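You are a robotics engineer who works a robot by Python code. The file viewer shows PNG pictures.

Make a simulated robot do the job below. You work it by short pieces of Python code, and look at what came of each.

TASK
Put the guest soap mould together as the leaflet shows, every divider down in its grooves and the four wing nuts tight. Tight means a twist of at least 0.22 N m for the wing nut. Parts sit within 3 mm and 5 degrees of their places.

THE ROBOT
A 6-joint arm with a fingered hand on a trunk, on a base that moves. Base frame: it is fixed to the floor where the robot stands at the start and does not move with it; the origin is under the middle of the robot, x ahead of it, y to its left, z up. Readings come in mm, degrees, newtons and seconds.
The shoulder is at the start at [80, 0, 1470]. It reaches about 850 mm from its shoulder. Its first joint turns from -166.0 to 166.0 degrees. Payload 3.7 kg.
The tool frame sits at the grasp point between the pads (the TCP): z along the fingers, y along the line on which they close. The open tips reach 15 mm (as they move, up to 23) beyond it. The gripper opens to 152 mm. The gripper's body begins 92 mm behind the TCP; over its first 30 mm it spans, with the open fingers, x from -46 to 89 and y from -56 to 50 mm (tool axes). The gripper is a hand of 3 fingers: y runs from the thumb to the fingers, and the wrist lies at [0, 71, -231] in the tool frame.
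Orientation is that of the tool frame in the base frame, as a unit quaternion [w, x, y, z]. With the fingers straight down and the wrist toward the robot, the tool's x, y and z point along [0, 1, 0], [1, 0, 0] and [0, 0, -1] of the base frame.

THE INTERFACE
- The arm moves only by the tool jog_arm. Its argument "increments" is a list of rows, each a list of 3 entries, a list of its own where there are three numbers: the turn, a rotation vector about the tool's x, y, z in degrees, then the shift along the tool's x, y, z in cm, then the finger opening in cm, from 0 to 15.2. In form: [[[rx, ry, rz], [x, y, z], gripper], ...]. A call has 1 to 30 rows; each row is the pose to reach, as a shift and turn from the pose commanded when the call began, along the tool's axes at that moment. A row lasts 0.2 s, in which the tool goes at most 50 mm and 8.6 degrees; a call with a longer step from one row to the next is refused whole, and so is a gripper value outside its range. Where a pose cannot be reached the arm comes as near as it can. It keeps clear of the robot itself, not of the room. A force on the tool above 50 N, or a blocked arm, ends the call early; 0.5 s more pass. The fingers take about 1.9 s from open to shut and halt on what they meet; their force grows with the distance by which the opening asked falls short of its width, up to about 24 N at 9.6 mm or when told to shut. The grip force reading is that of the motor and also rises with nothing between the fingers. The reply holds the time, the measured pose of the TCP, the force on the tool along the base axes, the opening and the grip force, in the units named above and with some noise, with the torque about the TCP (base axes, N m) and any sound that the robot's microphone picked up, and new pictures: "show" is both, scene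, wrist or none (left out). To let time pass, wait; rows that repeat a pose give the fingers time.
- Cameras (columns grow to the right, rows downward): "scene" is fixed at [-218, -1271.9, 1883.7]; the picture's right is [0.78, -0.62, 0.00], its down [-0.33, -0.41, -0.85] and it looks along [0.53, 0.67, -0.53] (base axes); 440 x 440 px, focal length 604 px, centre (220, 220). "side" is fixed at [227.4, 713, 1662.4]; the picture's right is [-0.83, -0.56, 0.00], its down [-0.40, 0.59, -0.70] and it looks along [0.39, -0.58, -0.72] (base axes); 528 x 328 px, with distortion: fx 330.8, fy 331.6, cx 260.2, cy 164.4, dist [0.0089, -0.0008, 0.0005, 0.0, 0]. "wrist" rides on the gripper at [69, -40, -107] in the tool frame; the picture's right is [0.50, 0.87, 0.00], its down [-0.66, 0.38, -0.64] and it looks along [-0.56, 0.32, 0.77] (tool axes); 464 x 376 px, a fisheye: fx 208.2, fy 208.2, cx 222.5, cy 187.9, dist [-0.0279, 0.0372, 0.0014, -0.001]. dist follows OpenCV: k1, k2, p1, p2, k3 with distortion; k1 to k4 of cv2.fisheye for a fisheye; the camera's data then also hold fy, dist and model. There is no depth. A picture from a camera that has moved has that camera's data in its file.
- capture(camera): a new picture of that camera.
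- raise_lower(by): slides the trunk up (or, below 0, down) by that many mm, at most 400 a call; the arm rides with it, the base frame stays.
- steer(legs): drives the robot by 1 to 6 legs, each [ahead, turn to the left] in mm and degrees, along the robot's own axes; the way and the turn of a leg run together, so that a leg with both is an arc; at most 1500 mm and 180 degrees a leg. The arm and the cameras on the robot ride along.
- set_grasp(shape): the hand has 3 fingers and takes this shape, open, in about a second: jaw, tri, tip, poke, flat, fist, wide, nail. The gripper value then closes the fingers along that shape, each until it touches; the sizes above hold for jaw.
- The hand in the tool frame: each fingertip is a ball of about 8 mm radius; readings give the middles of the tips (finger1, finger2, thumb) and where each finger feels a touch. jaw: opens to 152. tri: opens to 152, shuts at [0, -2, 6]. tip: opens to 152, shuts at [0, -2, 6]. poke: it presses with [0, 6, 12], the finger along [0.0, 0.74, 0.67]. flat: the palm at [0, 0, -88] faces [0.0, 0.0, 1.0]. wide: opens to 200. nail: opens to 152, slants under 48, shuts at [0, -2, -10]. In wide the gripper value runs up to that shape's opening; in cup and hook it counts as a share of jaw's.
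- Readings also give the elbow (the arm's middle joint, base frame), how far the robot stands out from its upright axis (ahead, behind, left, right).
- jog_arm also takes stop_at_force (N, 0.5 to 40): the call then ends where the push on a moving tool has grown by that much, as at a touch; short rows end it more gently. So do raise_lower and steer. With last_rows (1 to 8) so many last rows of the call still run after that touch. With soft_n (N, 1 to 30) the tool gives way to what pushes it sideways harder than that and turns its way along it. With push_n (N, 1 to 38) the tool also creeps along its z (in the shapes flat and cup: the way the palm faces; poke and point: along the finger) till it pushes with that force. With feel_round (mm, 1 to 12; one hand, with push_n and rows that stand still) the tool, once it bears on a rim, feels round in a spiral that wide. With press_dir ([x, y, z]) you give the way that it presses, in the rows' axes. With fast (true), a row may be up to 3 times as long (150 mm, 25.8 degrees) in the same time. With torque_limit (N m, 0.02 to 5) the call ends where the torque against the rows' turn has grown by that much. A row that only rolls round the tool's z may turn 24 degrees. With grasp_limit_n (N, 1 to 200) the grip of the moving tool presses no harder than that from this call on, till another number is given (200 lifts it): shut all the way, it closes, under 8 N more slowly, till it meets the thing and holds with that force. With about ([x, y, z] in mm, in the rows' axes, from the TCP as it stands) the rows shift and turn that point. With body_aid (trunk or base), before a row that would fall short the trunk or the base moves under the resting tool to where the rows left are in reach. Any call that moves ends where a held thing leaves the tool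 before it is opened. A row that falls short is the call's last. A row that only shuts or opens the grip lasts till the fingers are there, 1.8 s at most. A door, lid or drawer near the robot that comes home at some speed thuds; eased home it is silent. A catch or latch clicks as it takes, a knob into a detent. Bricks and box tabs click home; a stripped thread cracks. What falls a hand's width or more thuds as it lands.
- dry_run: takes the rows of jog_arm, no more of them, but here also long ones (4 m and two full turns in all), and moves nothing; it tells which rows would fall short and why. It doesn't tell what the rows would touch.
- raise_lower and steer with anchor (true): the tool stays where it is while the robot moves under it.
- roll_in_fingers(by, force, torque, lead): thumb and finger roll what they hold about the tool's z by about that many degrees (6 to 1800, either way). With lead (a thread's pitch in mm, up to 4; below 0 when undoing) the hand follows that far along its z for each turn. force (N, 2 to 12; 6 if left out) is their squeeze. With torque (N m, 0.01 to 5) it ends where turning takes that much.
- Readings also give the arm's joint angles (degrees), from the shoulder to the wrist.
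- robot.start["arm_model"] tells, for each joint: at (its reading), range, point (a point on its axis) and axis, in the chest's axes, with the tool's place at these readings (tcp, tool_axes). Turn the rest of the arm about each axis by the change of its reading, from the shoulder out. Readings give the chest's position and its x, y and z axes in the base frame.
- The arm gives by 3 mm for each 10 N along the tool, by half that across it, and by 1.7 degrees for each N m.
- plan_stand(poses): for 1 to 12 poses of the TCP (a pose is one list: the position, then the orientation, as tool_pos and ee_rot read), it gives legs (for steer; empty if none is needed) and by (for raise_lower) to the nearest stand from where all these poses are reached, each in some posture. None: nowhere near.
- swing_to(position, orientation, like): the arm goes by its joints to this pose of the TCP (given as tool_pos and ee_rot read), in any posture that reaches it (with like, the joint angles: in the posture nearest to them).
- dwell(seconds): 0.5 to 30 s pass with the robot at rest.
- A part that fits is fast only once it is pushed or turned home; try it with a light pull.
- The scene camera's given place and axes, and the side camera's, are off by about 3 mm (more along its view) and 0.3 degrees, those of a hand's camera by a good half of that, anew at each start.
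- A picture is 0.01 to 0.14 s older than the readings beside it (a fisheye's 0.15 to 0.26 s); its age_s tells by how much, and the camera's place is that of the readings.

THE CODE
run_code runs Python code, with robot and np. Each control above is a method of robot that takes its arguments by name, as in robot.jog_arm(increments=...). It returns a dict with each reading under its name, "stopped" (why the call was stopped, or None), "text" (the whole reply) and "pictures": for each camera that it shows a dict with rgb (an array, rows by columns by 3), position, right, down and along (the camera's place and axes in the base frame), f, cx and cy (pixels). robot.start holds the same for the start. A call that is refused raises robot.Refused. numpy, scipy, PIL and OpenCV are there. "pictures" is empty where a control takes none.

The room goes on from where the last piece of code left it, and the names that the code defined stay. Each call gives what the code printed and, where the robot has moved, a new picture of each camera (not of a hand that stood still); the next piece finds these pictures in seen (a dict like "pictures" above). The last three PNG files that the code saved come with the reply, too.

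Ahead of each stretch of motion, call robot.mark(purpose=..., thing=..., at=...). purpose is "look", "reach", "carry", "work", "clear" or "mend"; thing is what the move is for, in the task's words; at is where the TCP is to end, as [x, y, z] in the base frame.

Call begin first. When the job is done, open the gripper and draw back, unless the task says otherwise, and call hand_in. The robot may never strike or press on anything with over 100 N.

Request:
begin()

```text
The code runs in /workdir/runs/start0.
time_s: 0.0
tool_pos: [330.3, -0.4, 798.1]
ee_rot: [-0.001, 0.707, 0.707, 0.0]
wrist_force: [1.0, 0.7, 0.5]
ft_torque: [0.01, 0.01, -0.01]
finger_gap: 151.9
grip_force: 0.0
shape: jaw
fingertips: [[72.5, 41.6, 5.4], [-72.6, 41.9, 6.6], [-1.0, -83.9, 5.5]]
joint angles: [0.0, 7.4, 0.0, 66.3, 0.0, -113.8, 0.0]
elbow: [158.2, 2.3, 1135.5]
trunk travel left (down, up): [-830.0, 10.0]
robot x, y, heading: [-0.3, 0.9, 0.3]
stands out: [451.0, 268.0, 304.0, 304.0]
chest position: [0.2, 0.5, 1469.5]
chest axes: [[1.0, 0.0, 0.0], [0.0, 1.0, 0.0], [0.0, 0.0, 1.0]]
at 0 s; pictures: scene, wrist, side
```

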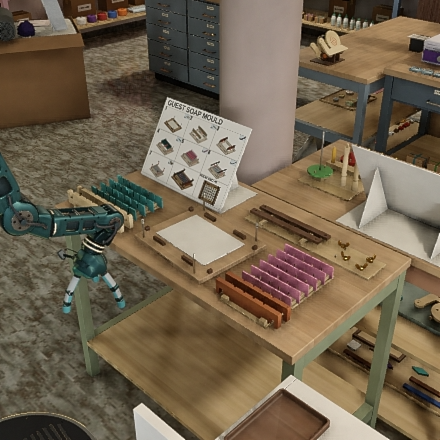

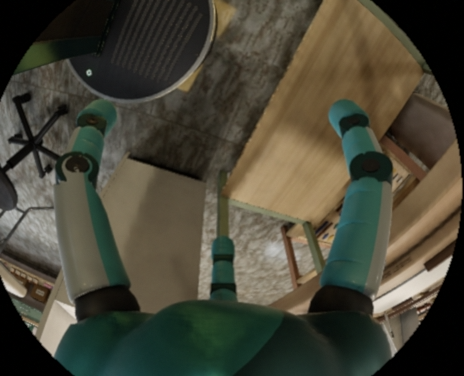

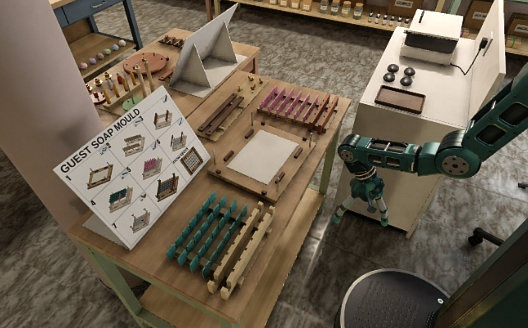

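```python
import numpy as np, cv2
from PIL import Image
print({k:v for k,v in robot.start.items() if k not in('pictures','text')})
for k,p in robot.start['pictures'].items():
    print(k,{a:(b if a!='rgb' else b.shape) for a,b in p.items()})
def crop(img,box,s,name):
    x0,y0,x1,y1=box
    im=Image.fromarray(img[y0:y1,x0:x1]).resize((int((x1-x0)*s),int((y1-y0)*s)),Image.LANCZOS)
    im.save(name)
P=robot.start['pictures']
crop(P['scene']['rgb'],(50,80,420,370),3.5,'a.png')
crop(P['side']['rgb'],(40,50,370,320),4,'b.png')
```

```text
{'stopped': None, 'time_s': 0.0, 'tool_pos': [330.3, -0.4, 798.1], 'ee_rot': [-0.001, 0.707, 0.707, 0.0], 'wrist_force': [1.0, 0.7, 0.5], 'ft_torque': [0.01, 0.01, -0.01], 'finger_gap': 151.9, 'grip_force': 0.0, 'shape': 'jaw', 'fingertips': [[72.5, 41.6, 5.4], [-72.6, 41.9, 6.6], [-1.0, -83.9, 5.5]], 'joint angles': [0.0, 7.4, 0.0, 66.3, 0.0, -113.8, 0.0], 'elbow': [158.2, 2.3, 1135.5], 'trunk travel left (down, up)': [-830.0, 10.0], 'robot x, y, heading': [-0.3, 0.9, 0.3], 'stands out': [451.0, 268.0, 304.0, 304.0], 'chest position': [0.2, 0.5, 1469.5], 'chest axes': [[1.0, 0.0, 0.0], [0.0, 1.0, 0.0], [0.0, 0.0, 1.0]], 'arm_model': {'at': [-0.02, 7.44, 0.0, 66.33, -0.02, -113.75, -0.03], 'range': [[-164.0, 164.0], [-66.0, 124.0], [0.0, 0.0], [2.0, 147.0], [-164.0, 164.0], [-115.0, 55.0], [-172.0, 172.0]], 'point': [[80.0, 0.0, 98.3], [80.0, 0.0, 0.1], [93.2, 0.0, -101.5], [158.9, 0.0, -333.8], [229.5, 0.1, -390.9], [400.4, 0.1, -440.6], [355.4, 0.1, -494.3]], 'axis': [[0.0, 0.0, -1.0], [0.0003, -1.0, 0.0], [0.0, 0.0, 0.0], [0.0003, -1.0, 0.0], [0.9601, 0.0003, -0.2795], [0.0004, -1.0, 0.0003], [-0.6426, -0.0005, -0.7662]], 'slides': [False, False, False, False, False, False, False], 'tcp': [329.8, 0.0, -671.2], 'tool_axes': [[-0.0008, 1.0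, 0.0], [1.0, 0.0008, 0.0003], [0.0003, 0.0, -1.0]]}}
scene {'position': array([ -218. , -1271.9,  1883.7]), 'right': array([ 0.7834, -0.6215,  0.    ]), 'down': array([-0.3269, -0.412 , -0.8505]), 'along': array([ 0.5286,  0.6663, -0.5259]), 'f': 604.4, 'cx': 220.0, 'cy': 220.0, 'age_s': 0.11, 'rgb': (440, 440, 3)}
wrist {'position': array([291.6,  68.6, 904.5]), 'right': array([8.651e-01, 5.016e-01, 5.000e-04]), 'down': array([ 0.3835, -0.6623,  0.6437]), 'along': array([ 0.3232, -0.5567, -0.7653]), 'f': 208.2, 'cx': 222.5, 'cy': 187.9, 'fy': 208.2, 'dist': array([-0.0279,  0.0372,  0.0014, -0.001 ]), 'model': 'fisheye', 'age_s': 0.229, 'rgb': (376, 464, 3)}
side {'position': array([ 227.4,  713. , 1662.4]), 'right': array([-0.8279, -0.5608,  0.    ]), 'down': array([-0.4012,  0.5923, -0.6987]), 'along': array([ 0.3919, -0.5785, -0.7154]), 'f': 330.8, 'cx': 260.2, 'cy': 164.4, 'fy': 331.6, 'dist': array([ 0.0089, -0.0008,  0.0005,  0.    ,  0.    ]), 'model': 'radial', 'age_s': 0.126, 'rgb': (328, 528, 3)}
at 0 s; pictures: a.png, b.png
```

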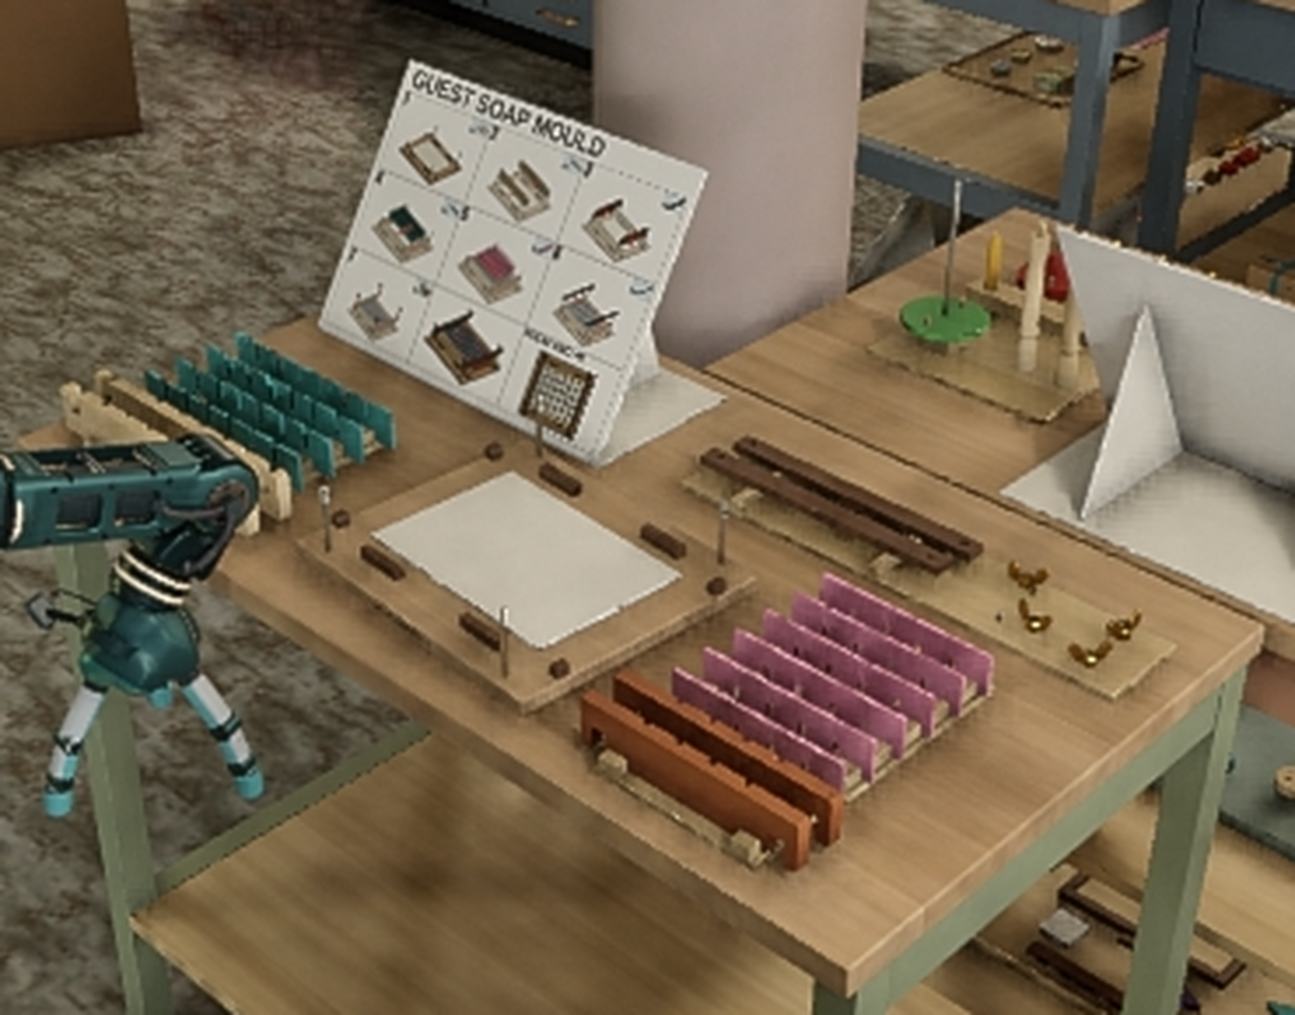

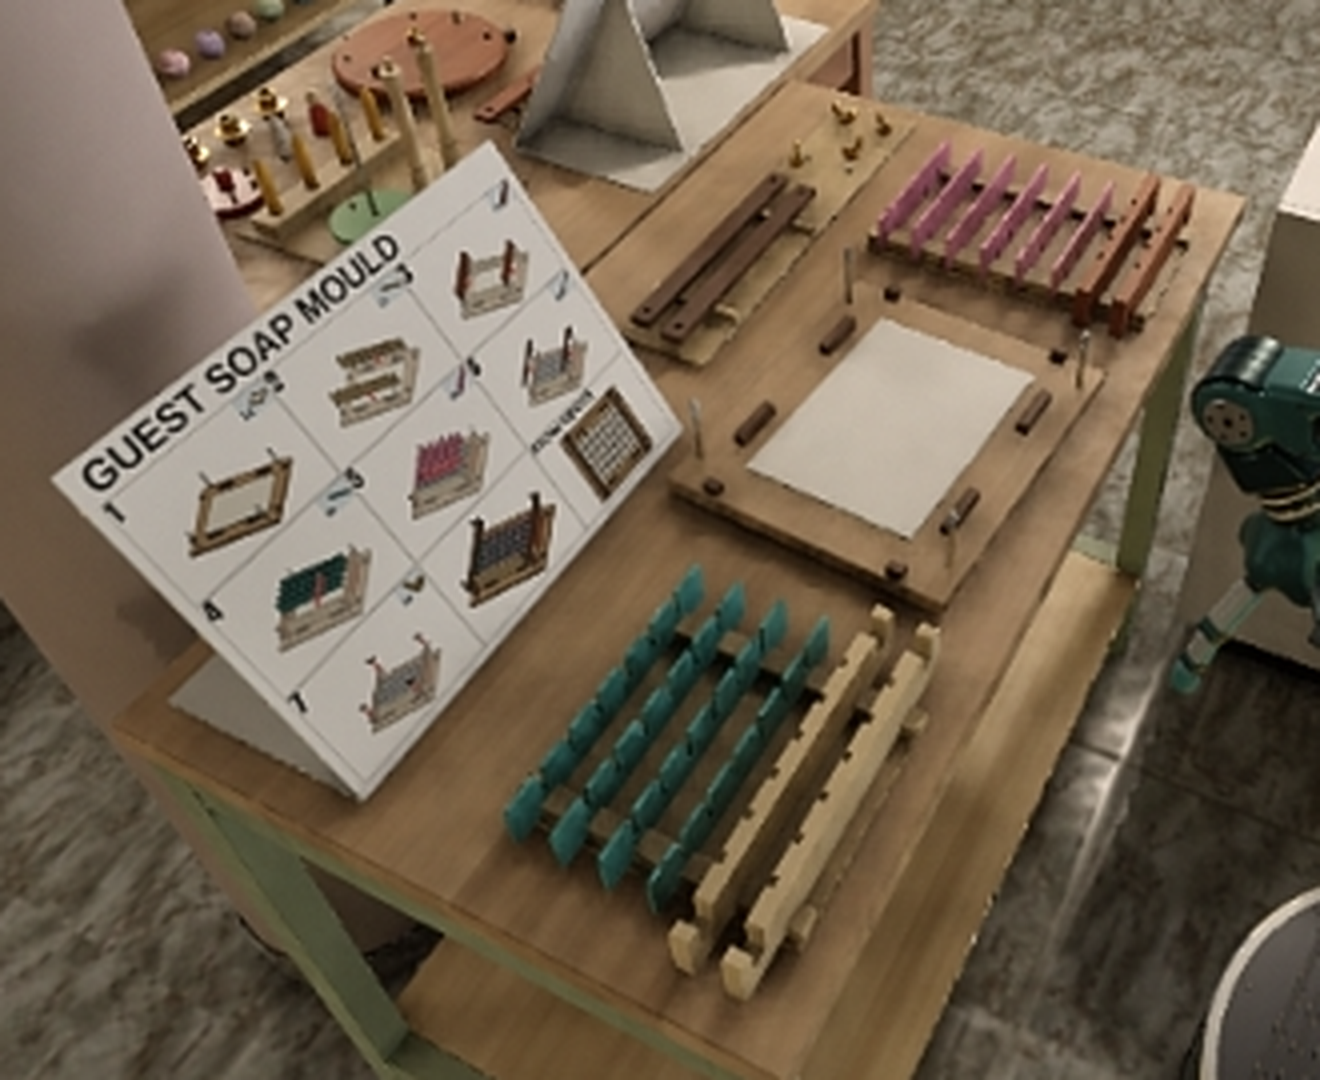

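```python
import time
def cap(cam):
    r=robot.capture(camera=cam)
    return r['pictures'][cam]
def avg(cam,n=8):
    ps=[cap(cam) for i in range(n)]
    p=dict(ps[-1]); p['rgb']=np.mean([q['rgb'].astype(float) for q in ps],0).round().astype(np.uint8)
    return p
t=time.time()
S0=avg('scene',10); D0=avg('side',10)
print(time.time()-t)
r=robot.capture(camera='side'); print(r['text'])
def rect(img,pts,w,h,name):
    H=cv2.getPerspectiveTransform(np.float32([[0,0],[w,0],[w,h],[0,h]]),np.float32(pts))
    o=cv2.warpPerspective(img,H,(w,h),flags=cv2.INTER_LANCZOS4|cv2.WARP_INVERSE_MAP)
    Image.fromarray(o).save(name)
pts=np.array([[52,478],[492,140],[685,432],[360,800]])/4+[40,50]-0.5
rect(D0['rgb'],pts,1300,1100,'a.png')
pts=np.array([[411,60],[708,173],[600,465],[319,328]])/3.5+[50,80]-0.5
rect(S0['rgb'],pts,1300,1100,'b.png')
```

```text
22.863122701644897
taken
at 0 s; pictures: a.png, b.png
```

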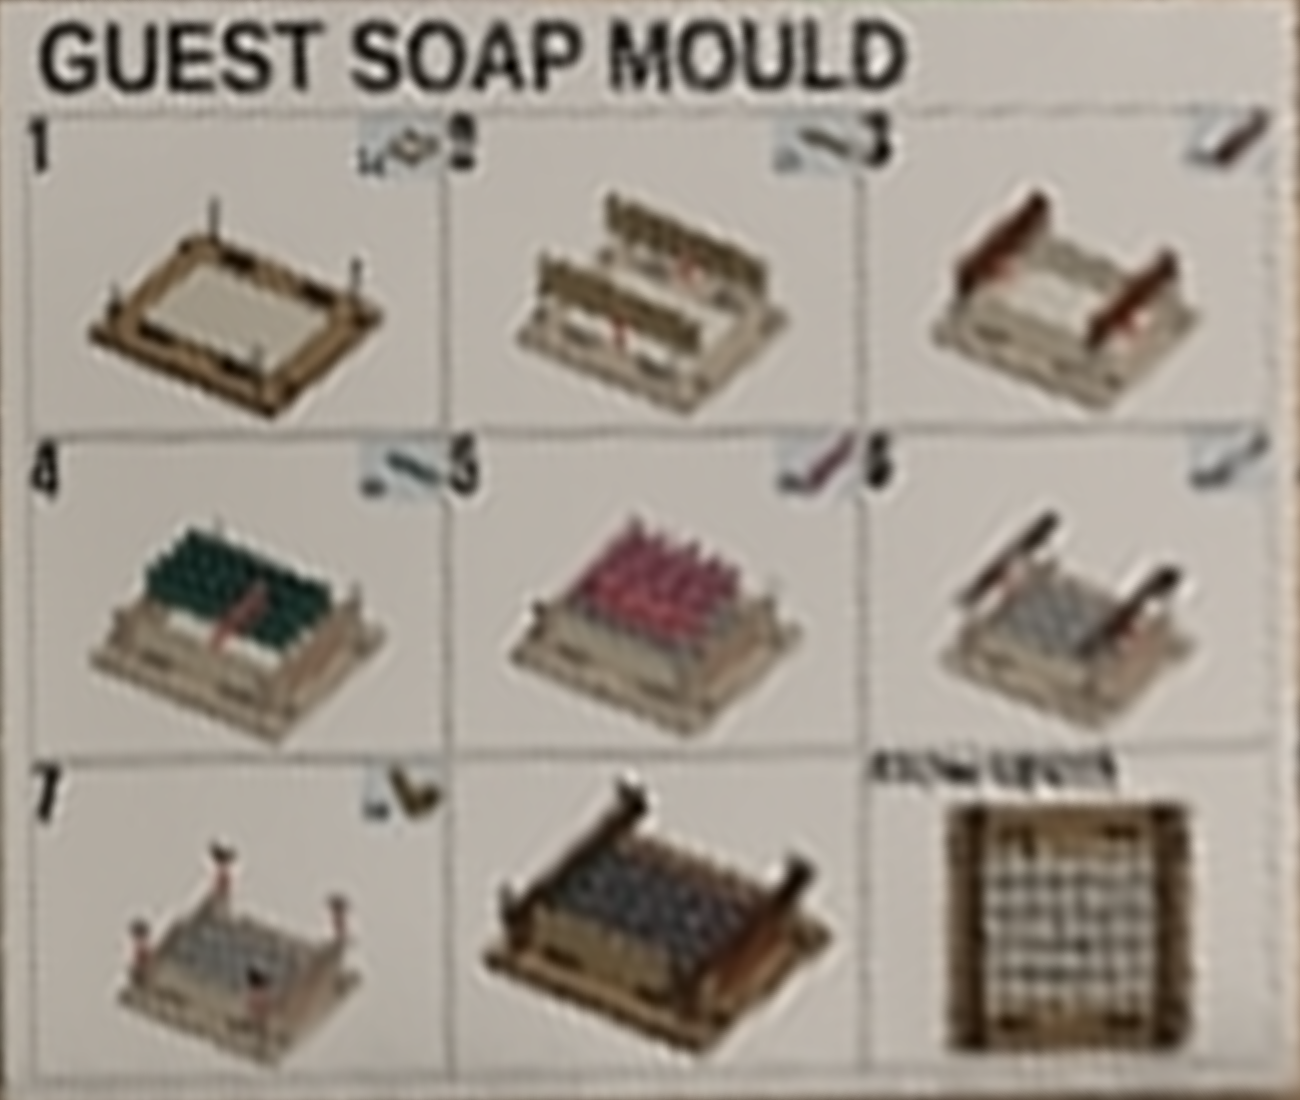

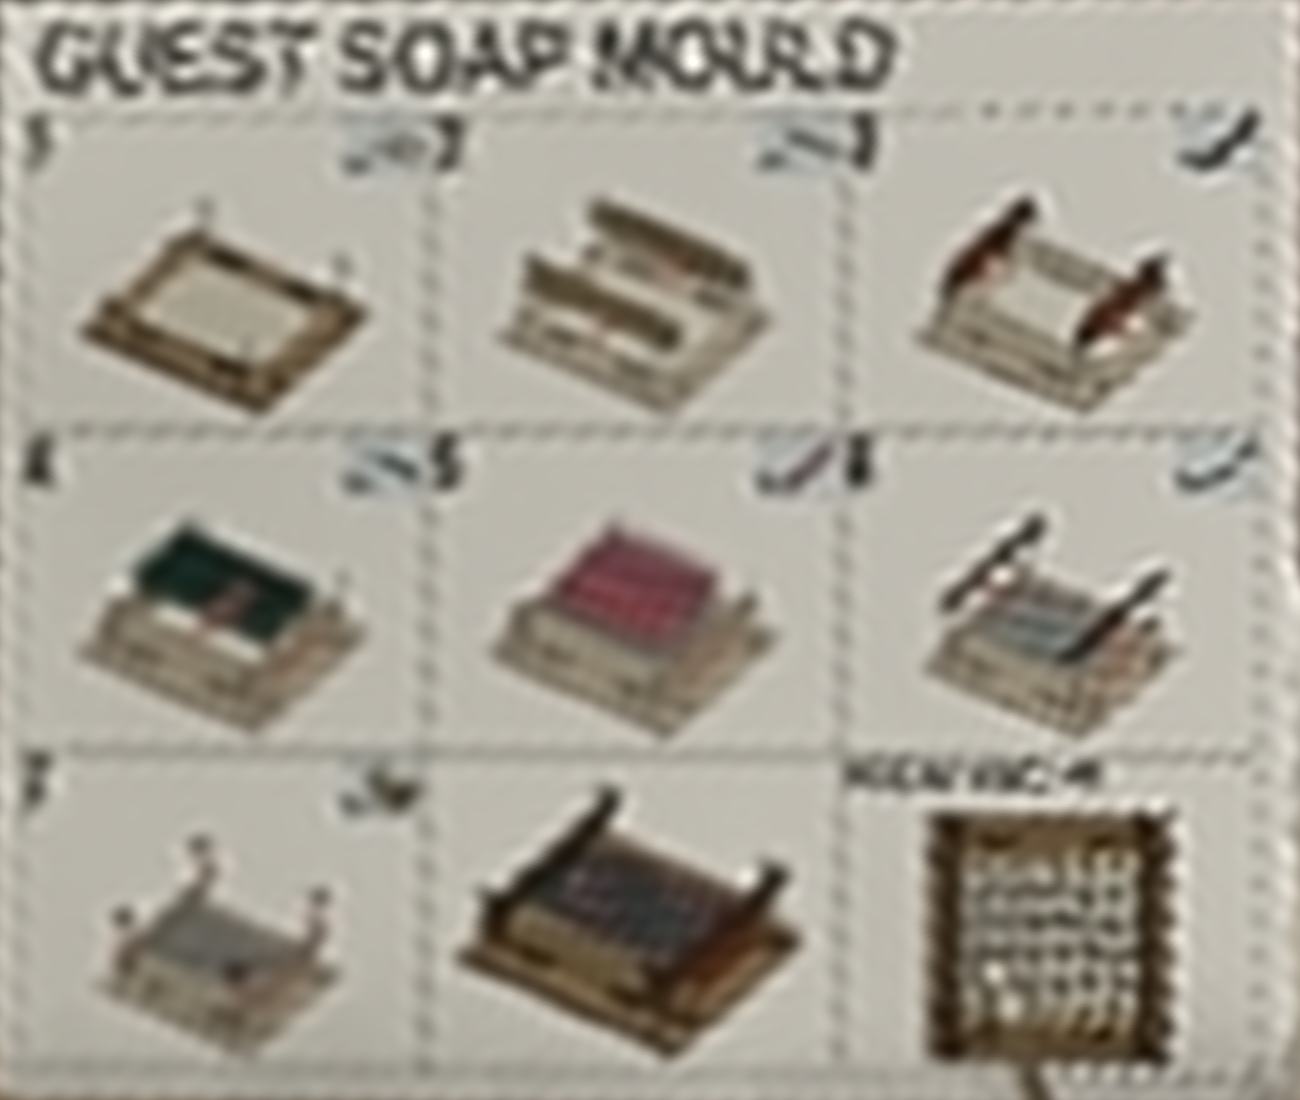

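```python
from scipy.spatial.transform import Rotation as Rot
from scipy.optimize import least_squares
from PIL import ImageDraw
np.set_printoptions(precision=2,suppress=True,linewidth=160)
def camR(p):
    R=np.array([p['right'],p['down'],p['along']],float)
    u,s,v=np.linalg.svd(R); return u@v
def proj(p,X):
    X=np.atleast_2d(np.array(X,float)); c=(X-p['position'])@camR(p).T
    fx=p['f']; fy=p.get('fy',fx); m=p.get('model')
    if m=='fisheye':
        r=np.hypot(c[:,0],c[:,1]); th=np.arctan2(r,c[:,2]); k=p['dist']
        td=th*(1+k[0]*th**2+k[1]*th**4+k[2]*th**6+k[3]*th**8)
        x=c[:,0]/np.maximum(r,1e-9)*td; y=c[:,1]/np.maximum(r,1e-9)*td
    else:
        x=c[:,0]/c[:,2]; y=c[:,1]/c[:,2]
        if m=='radial':
            k1,k2,p1,p2,k3=p['dist']; r2=x*x+y*y; d=1+k1*r2+k2*r2**2+k3*r2**3
            x,y=x*d+2*p1*x*y+p2*(r2+2*x*x), y*d+p1*(r2+2*y*y)+2*p2*x*y
    return np.stack([p['cx']+fx*x,p['cy']+fy*y],1)
def ray(p,uv):
    uv=np.atleast_2d(np.array(uv,float)); fx=p['f']; fy=p.get('fy',fx); m=p.get('model')
    x=(uv[:,0]-p['cx'])/fx; y=(uv[:,1]-p['cy'])/fy
    if m=='fisheye':
        td=np.hypot(x,y); th=td.copy(); k=p['dist']
        for i in range(30): th=td/(1+k[0]*th**2+k[1]*th**4+k[2]*th**6+k[3]*th**8)
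        s=np.sin(th)/np.maximum(td,1e-9); d=np.stack([x*s,y*s,np.cos(th)],1)
    else:
        if m=='radial':
            k1,k2,p1,p2,k3=p['dist']; x0,y0=x.copy(),y.copy()
            for i in range(10):
                r2=x*x+y*y; dd=1+k1*r2+k2*r2**2+k3*r2**3
                x,y=(x0-2*p1*x*y-p2*(r2+2*x*x))/dd,(y0-p1*(r2+2*y*y)-2*p2*x*y)/dd
        d=np.stack([x,y,np.ones_like(x)],1); d/=np.linalg.norm(d,axis=1)[:,None]
    return d@camR(p)
def onz(p,uv,z):
    d=ray(p,uv); t=(z-p['position'][2])/d[:,2]; return p['position']+d*t[:,None]
def tri(obs):
    A=np.zeros((3,3));b=np.zeros(3)
    for p,uv in obs:
        d=ray(p,uv)[0]; M=np.eye(3)-np.outer(d,d); A+=M; b+=M@p['position']
    X=np.linalg.solve(A,b)
    return X,[ (proj(p,X)[0]-uv).round(2) for p,uv in obs]
# zoom with pixel grid ticks; pixel centre convention: continuous coords, pixel i spans i..i+1
def zoom(p,box,s,name,pts=None,lines=None,step=10,gain=1.0):
    img=p['rgb'] if isinstance(p,dict) else p
    x0,y0,x1,y1=box
    a=np.clip(img[y0:y1,x0:x1].astype(float)*gain,0,255).astype(np.uint8)
    im=Image.fromarray(a).resize((int((x1-x0)*s),int((y1-y0)*s)),Image.BICUBIC)
    d=ImageDraw.Draw(im)
    for x in range((x0//step+1)*step,x1,step):
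        d.line([((x-x0)*s,0),((x-x0)*s,8)],fill=(255,255,0)); d.text(((x-x0)*s+2,8),str(x),fill=(255,255,0))
    for y in range((y0//step+1)*step,y1,step):
        d.line([(0,(y-y0)*s),(8,(y-y0)*s)],fill=(255,255,0)); d.text((10,(y-y0)*s-5),str(y),fill=(255,255,0))
    if pts is not None:
        for u,v in pts:
            X=(u-x0)*s;Y=(v-y0)*s; d.line([(X-4,Y),(X+4,Y)],fill=(255,0,0)); d.line([(X,Y-4),(X,Y+4)],fill=(255,0,0))
    if lines is not None:
        for L in lines:
            d.line([((u-x0)*s,(v-y0)*s) for u,v in L],fill=(0,255,0))
    im.save(name)
zoom(S0,(125,195,275,295),9,'a.png')
zoom(D0,(195,105,325,210),10,'b.png')
```

```text
at 0 s; pictures: a.png, b.png
```

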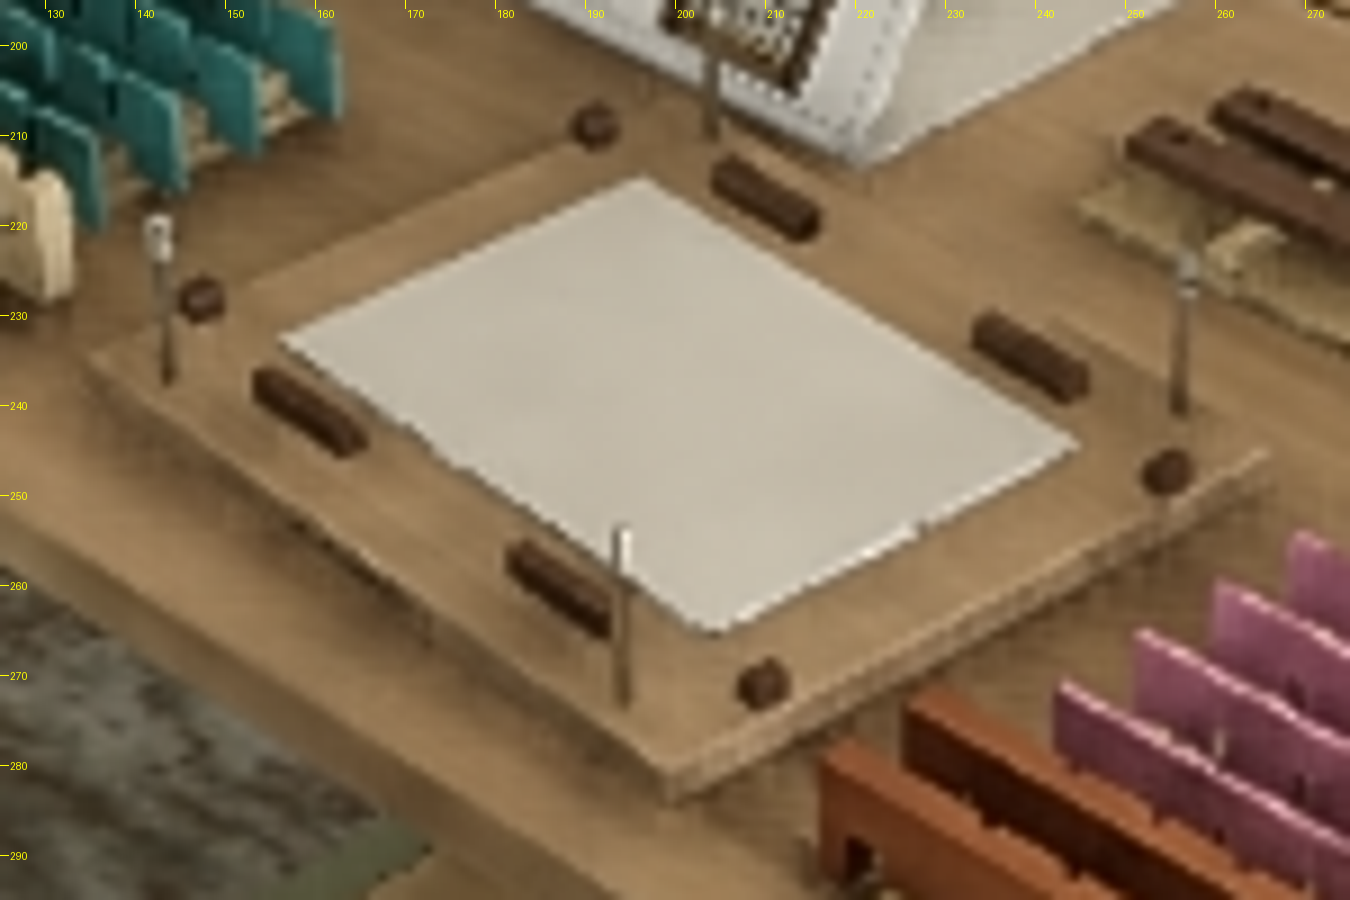

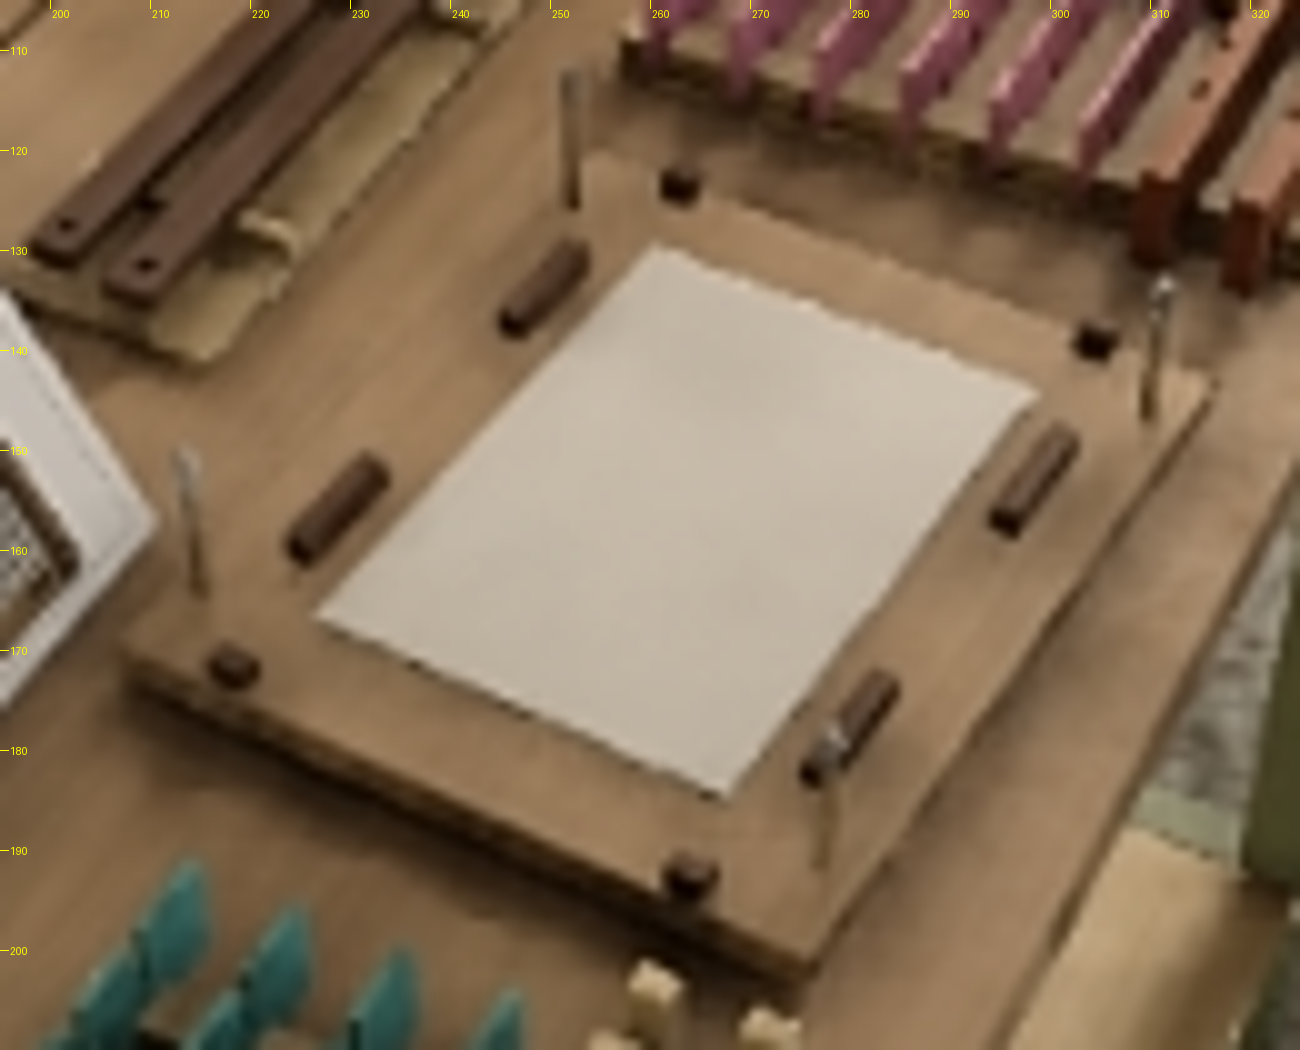

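```python
def s_(x,y): return np.array([125+x/9,195+y/9])
def d_(x,y): return np.array([195+x/10,105+y/10])
pairs={
'mat nearL':(s_(277,341),d_(727,799)),
'mat farL':(s_(641,175),d_(313,616)),
'mat farR':(s_(1082,444),d_(656,243)),
'mat nearR':(s_(712,636),d_(1043,394)),
'stud nearL base':(s_(168,385),d_(821,868)),
'stud nearL top':(s_(158,215),d_(835,730)),
'stud nearR base':(s_(623,706),d_(1148,421)),
'stud nearR top':(s_(622,526),d_(1164,278)),
'stud farR base':(s_(1179,415),d_(573,210)),
'stud farR top':(s_(1189,252),d_(569,70)),
'stud farL base':(s_(712,138),d_(200,596)),
'blk nearL':(s_(201,298),d_(690,876)),
'blk farL':(s_(595,125),d_(233,667)),
'blk farR':(s_(1167,472),d_(679,185)),
'blk nearR':(s_(764,684),d_(1095,342)),
'corner nearR':(s_(670,775),d_(1217,378)),
'corner nearL':(s_(88,355),d_(808,962)),
}
for k,(a,b) in pairs.items():
    print(k,*tri([(S0,a),(D0,b)]))
zoom(S0,(205,235,345,335),9,'a.png')
zoom(D0,(190,65,360,145),8,'b.png')
zoom(D0,(160,185,285,305),10,'c.png')
```

```text
mat nearL [612.04 109.54 842.09] [array([-1.8 ,  1.51]), array([-1.41, -1.76])]
mat farL [777.61 119.04 841.78] [array([-1.75,  1.83]), array([-1.43, -1.96])]
mat farR [ 791.84 -115.04  840.68] [array([-1.7 ,  1.88]), array([-1.15, -1.65])]
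mat nearR [ 625.47 -123.91  840.21] [array([-2.21,  2.02]), array([-1.45, -1.85])]
stud nearL base [571.23 115.12 838.53] [array([-1.57,  1.24]), array([-1.24, -1.49])]
stud nearL top [570.69 114.54 906.95] [array([-2.02,  1.67]), array([-1.64, -2.02])]
stud nearR base [ 584.8  -133.07  838.26] [array([-1.73,  1.5 ]), array([-1.12, -1.38])]
stud nearR top [ 586.54 -132.62  906.69] [array([-1.8 ,  1.65]), array([-1.19, -1.52])]
stud farR base [ 833.46 -117.88  836.49] [array([-1.68,  1.94]), array([-1.14, -1.67])]
stud farR top [ 834.52 -119.22  903.11] [array([-1.59,  1.95]), array([-1.11, -1.7 ])]
stud farL base [819.21 130.29 837.05] [array([-1.63,  1.77]), array([-1.36, -1.88])]
blk nearL [603.2  145.4  845.25] [array([-1.93,  1.58]), array([-1.55, -1.92])]
blk farL [783.3  155.22 844.39] [array([-1.69,  1.77]), array([-1.43, -1.95])]
blk farR [ 802.36 -147.51  842.52] [array([-1.57,  1.77]), array([-1.04, -1.51])]
blk nearR [ 621.66 -157.3   842.64] [array([-2.06,  1.89]), array([-1.32, -1.68])]
corner nearR [ 575.54 -169.97  837.02] [array([-1.85,  1.6 ]), array([-1.17, -1.43])]
corner nearL [556.98 148.49 838.11] [array([-2.19,  1.65]), array([-1.76, -2.1 ])]
at 0 s; pictures: a.png, b.png, c.png
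```

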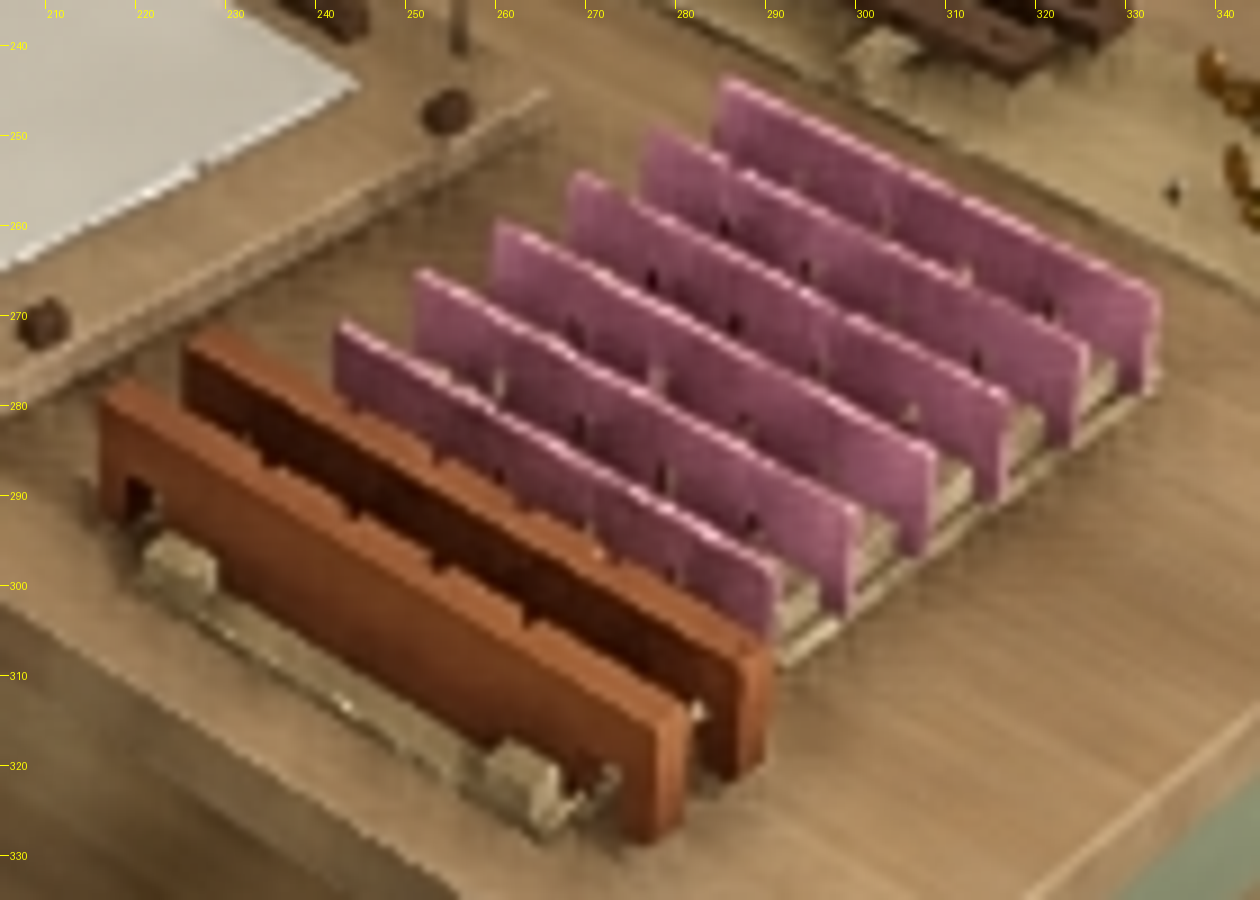

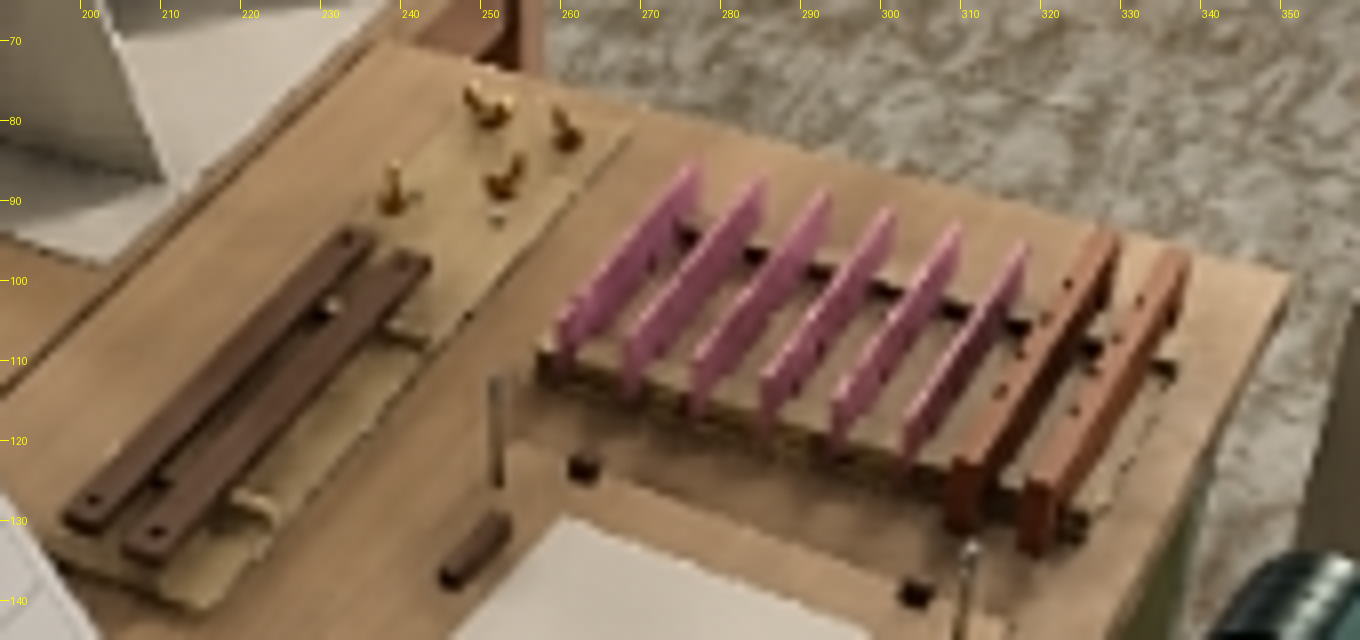

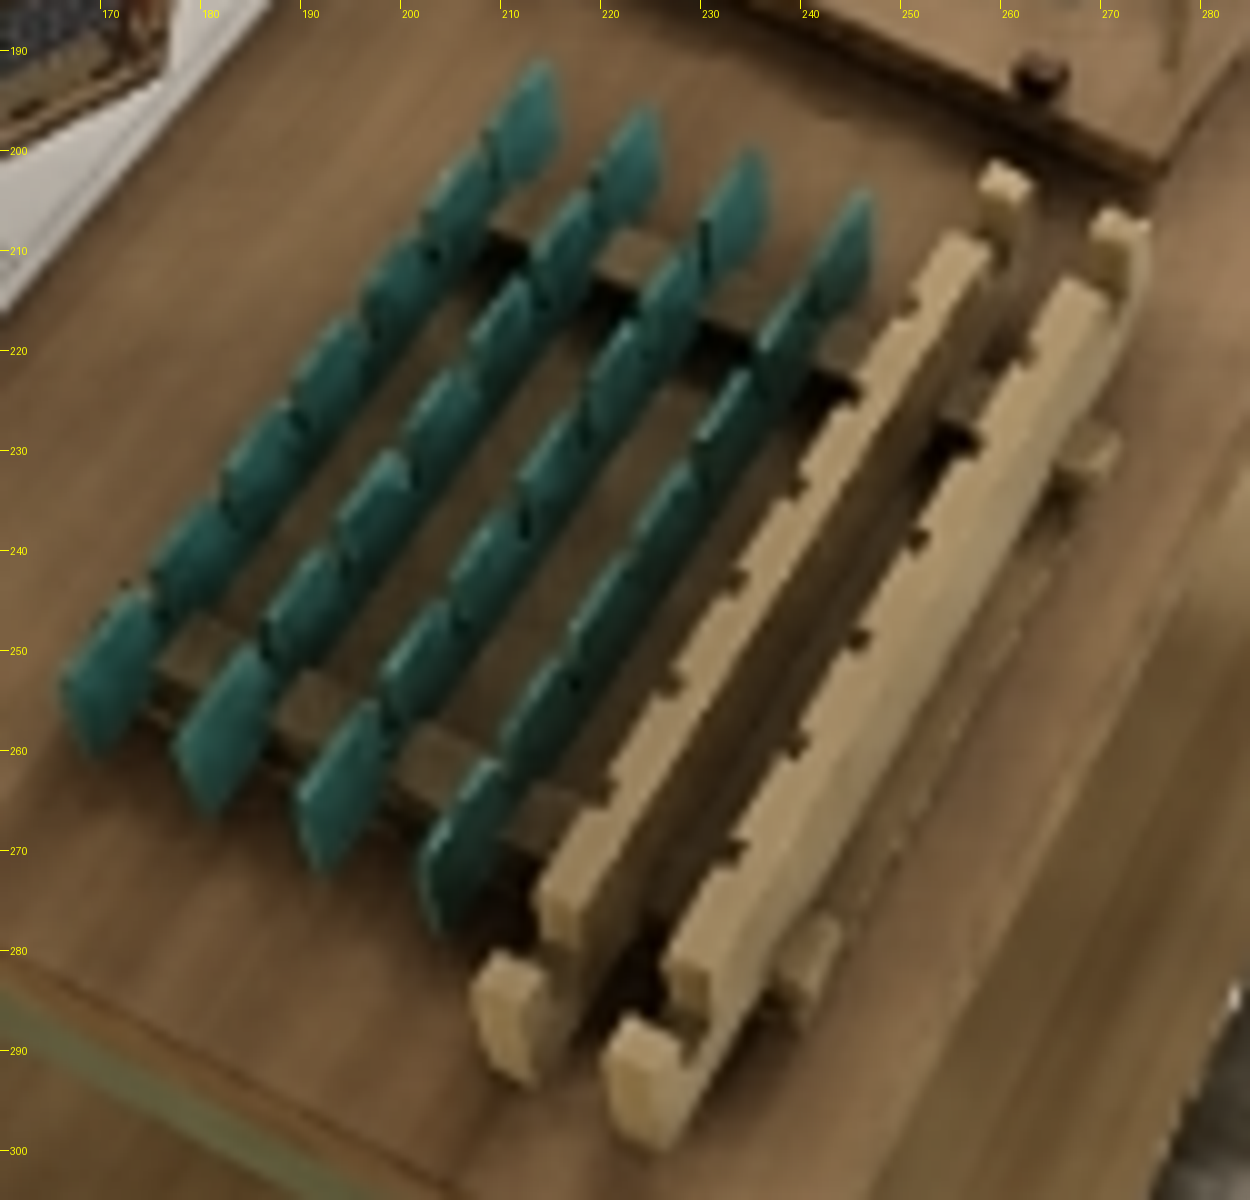

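```python
def sa(x,y): return np.array([205+x/9,235+y/9])
def db(x,y): return np.array([190+x/8,65+y/8])
def dc(x,y): return np.array([160+x/10,185+y/10])
def S35(x,y): return np.array([50+x/3.5,80+y/3.5])
def D4(x,y): return np.array([40+x/4,50+y/4])
pairs={
'end1 L':(sa(115,390),db(1041,483)),'end1 R':(sa(672,718),db(1179,251)),
'end2 L':(sa(200,338),db(965,460)),'end2 R':(sa(757,657),db(1106,230)),
'p1 L':(sa(340,322),db(907,424)),'p1 R':(sa(772,570),db(1025,243)),
'p2 L':(sa(420,270),db(838,400)),'p2 R':(sa(852,510),db(957,224)),
'p3 L':(sa(500,222),db(766,378)),'p3 R':(sa(930,452),db(890,207)),
'p6 L':(sa(725,79),db(561,319)),'p6 R':(sa(1155,290),db(694,163)),
'bar1 holeL':(S35(720,455),db(157,531)),'bar2 holeL':(S35(754,445),db(93,499)),
'bar1 holeR':(S35(932,555),db(406,263)),'bar2 holeR':(S35(963,543),db(346,238)),
'nut a':(S35(1028,580),db(392,203)),'nut b':(S35(1034,622),db(502,186)),'nut c':(S35(1124,631),db(490,115)),'nut d':(S35(1091,660),db(568,138)),
'table nearR':(S35(850,972),db(1290,275)),'table farR':(S35(1263,628),db(380,42)),
't1 R':(S35(297,453),dc(865,190)),'t4 R':(S35(392,408),dc(543,60)),
't1 L':(S35(147,371),dc(422,855)),'t4 L':(S35(240,334),dc(62,682)),
'side2 R':(S35(283,475),dc(1010,168)),'side2 L':(S35(100,373),dc(497,992)),'side1 L':(S35(68,385),dc(632,1057)),
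'leaf TL':(S35(411,60),D4(52,478)),'leaf TR':(S35(708,173),D4(492,140)),'leaf BR':(S35(600,465),D4(685,432)),'leaf BL':(S35(319,328),D4(360,800)),
}
for k,(a,b) in pairs.items():
    print(k,*tri([(S0,a),(D0,b)]))
print(onz(D0,[D4(945,790),D4(800,1075),D4(115,720)],820))
AM=robot.start['arm_model']
JI=[0,1,3,4,5,6]
AT=np.array(AM['at'])[JI]; RNG=np.array(AM['range'])[JI]; PT=np.array(AM['point'])[JI]; AX=np.array(AM['axis'])[JI]; AX/=np.linalg.norm(AX,axis=1)[:,None]
T0R=np.array(AM['tool_axes']).T; T0p=np.array(AM['tcp'])
def fk(q,full=False):
    R=np.eye(3);t=np.zeros(3);pts=[];axs=[]
    for i in range(6):
        pts.append(R@PT[i]+t); axs.append(R@AX[i])
        Ri=Rot.from_rotvec(AX[i]*np.radians(q[i]-AT[i])).as_matrix()
        t=t+R@(PT[i]-Ri@PT[i]); R=R@Ri
    if full: return R@T0p+t,R@T0R,np.array(pts),np.array(axs)
    return R@T0p+t,R@T0R
def ik(p,R,q0,it=40):
    q=np.array(q0,float)
    for k in range(it):
        P,Rc,pts,axs=fk(q,True)
        e=np.r_[p-P,200*Rot.from_matrix(R@Rc.T).as_rotvec()]
        if np.linalg.norm(e)<0.05: break
        J=np.vstack([np.cross(axs,P-pts).T,200*axs.T])
        dq=np.degrees(J.T@np.linalg.solve(J@J.T+25*np.eye(6),e))
        m=np.abs(dq).max()
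        if m>20: dq*=20/m
        q=np.clip(q+dq,RNG[:,0],RNG[:,1])
    return q,np.linalg.norm(e)
R0=np.array([[0,1,0],[1,0,0],[0,0,-1.]])
def Rz(a): return Rot.from_euler('z',a,degrees=True).as_matrix()
def Ryaw(a): return Rz(a)@R0   # yaw = direction of tool y (thumb -> fingers) in base
for dz in (-550,-450,-350,-250):
  for r in (380,480,580):
    out=[]
    for sg in (1,-1):
        q=AT.copy(); ok=[]
        for a in range(0,300,10):
            q,e=ik(np.array([r,0,dz]),Ryaw(sg*a),q)
            if e<1: ok.append(sg*a)
        out.append((ok[0],ok[-1],len(ok)) if ok else None)
    print(dz,r,out)
```

```text
end1 L [ 595.74 -228.32  871.88] [array([-1.82,  1.69]), array([-1.11, -1.42])]
end1 R [ 624.73 -444.11  870.47] [array([-2.1 ,  2.11]), array([-1.06, -1.45])]
end2 L [ 633.39 -223.65  871.62] [array([-1.65,  1.6 ]), array([-1.01, -1.33])]
end2 R [ 663.7  -439.44  870.3 ] [array([-1.67,  1.76]), array([-0.85, -1.2 ])]
p1 L [ 674.66 -240.17  866.61] [array([-2.06,  2.09]), array([-1.24, -1.7 ])]
p1 R [ 696.9  -410.99  866.36] [array([-1.82,  1.95]), array([-0.95, -1.37])]
p2 L [ 711.23 -236.35  867.91] [array([-1.94,  2.06]), array([-1.18, -1.66])]
p2 R [ 734.81 -406.03  866.79] [array([-1.73,  1.93]), array([-0.91, -1.35])]
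p3 L [ 749.54 -231.99  867.44] [array([-1.74,  1.92]), array([-1.06, -1.55])]
p3 R [ 772.82 -400.82  866.58] [array([-1.74,  2.  ]), array([-0.92, -1.41])]
p6 L [ 862.99 -217.24  866.69] [array([-1.62,  1.99]), array([-1.02, -1.59])]
p6 R [ 888.37 -384.98  863.22] [array([-1.98,  2.5 ]), array([-1.07, -1.77])]
bar1 holeL [944.09  10.26 846.96] [array([-1.64,  2.09]), array([-1.3 , -1.95])]
bar2 holeL [986.44   7.73 844.46] [array([-1.41,  1.86]), array([-1.14, -1.71])]
bar1 holeR [ 976.96 -236.05  847.3 ] [array([-1.64,  2.18]), array([-1.04, -1.7 ])]
bar2 holeR [1017.28 -237.07  845.67] [array([-1.26,  1.73]), array([-0.82, -1.34])]
nut a [1034.36 -299.25  829.91] [array([-1.62,  2.22]), array([-0.98, -1.64])]
nut b [ 990.32 -345.84  831.  ] [array([-1.49,  1.98]), array([-0.85, -1.42])]
nut c [1039.07 -403.06  831.6 ] [array([-1.51,  2.08]), array([-0.84, -1.44])]
nut d [ 988.47 -410.6   829.25] [array([-1.46,  1.94]), array([-0.79, -1.34])]
table nearR [ 588.95 -534.95  815.58] [array([-1.7 ,  1.63]), array([-0.8 , -1.02])]
table farR [1161.99 -458.67  812.24] [array([-1.23,  1.8 ]), array([-0.67, -1.2 ])]
t1 R [610.76 229.84 872.  ] [array([-1.98,  1.63]), array([-1.73, -2.17])]
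t4 R [725.38 243.85 871.72] [array([-2.12,  2.06]), array([-1.92, -2.56])]
t1 L [580.73 464.93 869.83] [array([-1.8 ,  1.29]), array([-1.86, -2.38])]
t4 L [695.54 480.21 866.64] [array([-1.81,  1.57]), array([-1.96, -2.58])]
side2 R [577.99 200.4  874.7 ] [array([-2.02,  1.59]), array([-1.72, -2.11])]
side2 L [539.22 483.32 874.31] [array([-1.76,  1.15]), array([-1.84, -2.34])]
side1 L [501.37 477.81 876.04] [array([-1.95,  1.18]), array([-2.02, -2.54])]
leaf TL [ 960.71  535.52 1083.65] [array([-1.18,  2.01]), array([-2.34, -2.94])]
leaf TR [1015.41  117.04 1081.05] [array([-1.15,  2.08]), array([-1.32, -2.19])]
leaf BR [866.63  99.23 821.36] [array([-2.15,  2.44]), array([-1.75, -2.48])]
leaf BL [812.8  517.84 821.26] [array([-1.37,  1.35]), array([-1.56, -2.04])]
[[ 465.16  280.24  820.  ]
 [ 434.84  494.79  820.  ]
 [1007.95  576.38  820.  ]]
-550 380 [(80, 170, 10), (-80, -170, 10)]
-550 480 [(60, 170, 12), (-60, -170, 12)]
-550 580 [(80, 280, 11), (-80, -280, 11)]
-450 380 [(110, 170, 7), (-110, -170, 7)]
-450 480 [(100, 170, 8), (-100, -170, 8)]
-450 580 [(20, 290, 12), (-20, -290, 12)]
-350 380 [None, None]
-350 480 [(130, 160, 4), (-130, -160, 4)]
-350 580 [(100, 170, 8), (-100, -170, 8)]
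-250 380 [None, None]
-250 480 [None, None]
-250 580 [(130, 160, 4), (-130, -160, 4)]
at 0 s; pictures: none, as the robot has not moved
```

```python
SH=np.array([80,0,0.]); W0=PT[4].copy(); Wt=T0R.T@(W0-T0p); FL=T0R.T@AX[5]
print(Wt,FL)
def wrap(a): return (a+180)%360-180
L1=np.hypot(*(PT[2]-SH)[[0,2]]); L2=np.hypot(*(W0-PT[2])[[0,2]])
a1=np.degrees(np.arctan2((PT[2]-SH)[2],(PT[2]-SH)[0])); a2=np.degrees(np.arctan2((W0-PT[2])[2],(W0-PT[2])[0]))
print(L1,L2,a1,a2)
def rv(ax,a): return Rot.from_rotvec(np.array(ax)*np.radians(a)).as_matrix()
def aik(p,R):
    w=p+R@Wt-SH; r=np.hypot(w[0],w[1]); az=np.degrees(np.arctan2(w[1],w[0])); d=np.hypot(r,w[2])
    c=(d*d-L1*L1-L2*L2)/(2*L1*L2)
    if abs(c)>1: return []
    e=np.degrees(np.arccos(c)); s=np.degrees(np.arctan2(w[2],r)-np.arctan2(L2*np.sin(np.radians(e)),L1+L2*np.cos(np.radians(e))))
    q0=-az; q1=AT[1]+s-a1; q2=AT[2]+e-(a2-a1)
    R3=Rz(az)@rv([0,-1,0],q1-AT[1]+q2-AT[2])
    M=R3.T@R@T0R.T
    f=AX[3].copy(); f[1]=0; f/=np.linalg.norm(f); yv=np.array([0,-1.,0]); n=np.cross(yv,f)
    g=M@AX[5]; b=np.degrees(np.arccos(np.clip(g@f,-1,1)))
    out=[]
    for sg in(-1,1):
        q4=sg*b
        # after pitch only: g0=f cos+ n sin ; roll about f
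        v=g-(g@f)*f; n0=n*sg
        q3=np.degrees(np.arctan2(np.cross(n0,v)@f,n0@v))
        Rr=(rv(f,q3)@rv(yv,q4-AT[4])).T@M
        q5=Rot.from_matrix(Rr).as_rotvec(degrees=True)@AX[5]
        out.append(np.array([q0,q1,q2,q3,q4,q5]))
    return out
def margin(q): return np.min(np.minimum(q-RNG[:,0],RNG[:,1]-q))
q=aik(np.array([500,100,-550.]),Ryaw(120)); print(q,[fk(x)[0] for x in q])
for dz in (-620,-560,-500,-440,-380):
  print('dz',dz)
  for r in (200,250,300,350,400,450,500,550,600,650):
    s=''
    for a in range(0,181,5):
        qs=aik(np.array([r+80,0,dz]),Ryaw(a)); ms=[margin(q)>0 for q in qs] or [0,0]
        s+='B' if ms[0] and ms[1] else 'o' if ms[0] else 'f' if ms[1] else '.'
    print(r,s)
```

```text
[   0.04   70.67 -230.58] [ 0.   -0.64  0.77]
342.9980320643254 264.061526921284 -76.70113409733018 -23.856740741647386
[array([-22.74,  20.68,  74.21, -39.62, -89.11, -98.67]), array([-22.74,  20.68,  74.21, 140.38,  89.11,  81.33])] [array([ 500.1 ,  100.09, -549.98]), array([ 500.1 ,  100.06, -550.08])]
dz -620
200 ............oooooooooooooooooooBBBoo.
250 ............oooooooooooooooooooBBBoo.
300 ..........oooooooooooooooooooooBBBoo.
350 ......oooooooooooooooooooooooooBBooo.
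400 .....oooooooooooooooooooooooooBBBooo.
450 .................ooooooooooooBBBBBoo.
500 .........................BBBBBBBBBoo.
550 .....................................
600 .....................................
650 .....................................
dz -560
200 .................ooooooooooooooooooo.
250 ................oooooooooooooooooooo.
300 ...............oooooooooooooooooooo..
350 ..............ooooooooooooooooooooo..
400 ...........oooooooooooooooooooooooo..
450 .......oooooooooooooooooooooooooooo..
500 ..................ooooooooooooooBoo..
550 ..........................BBBBBBBooo.
600 .....................................
650 .....................................
dz -500
200 ....................ooooooooooooooo..
250 ...................oooooooooooooooo..
300 ...................oooooooooooooooo..
350 ..................ooooooooooooooooo..
400 ................ooooooooooooooooooo..
450 ..............ooooooooooooooooooooo..
500 ...........oooooooooooooooooooooooo..
550 ....................ooooooooooooooo..
600 .............................BBBBooo.
650 .....................................
dz -440
200 ........................oooooooo.....
250 .......................oooooooooooo..
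300 ......................ooooooooooooo..
350 .....................oooooooooooooo..
400 ....................ooooooooooooooo..
450 ..................ooooooooooooooooo..
500 ..............ooooooooooooooooooooo..
550 ................ooooooooooooooooooo..
600 ........................ooooooooooo..
650 .....................................
dz -380
200 .....................................
250 ............................o........
300 ..........................oooooooo...
350 .........................oooooooooo..
400 .......................oooooooooooo..
450 .....................oooooooooooooo..
500 ..................ooooooooooooooooo..
550 .............oooooooooooooooooooooo..
600 .....................oooooooooooooo..
650 ...............................BBoo..
at 0 s; pictures: none, as the robot has not moved
```

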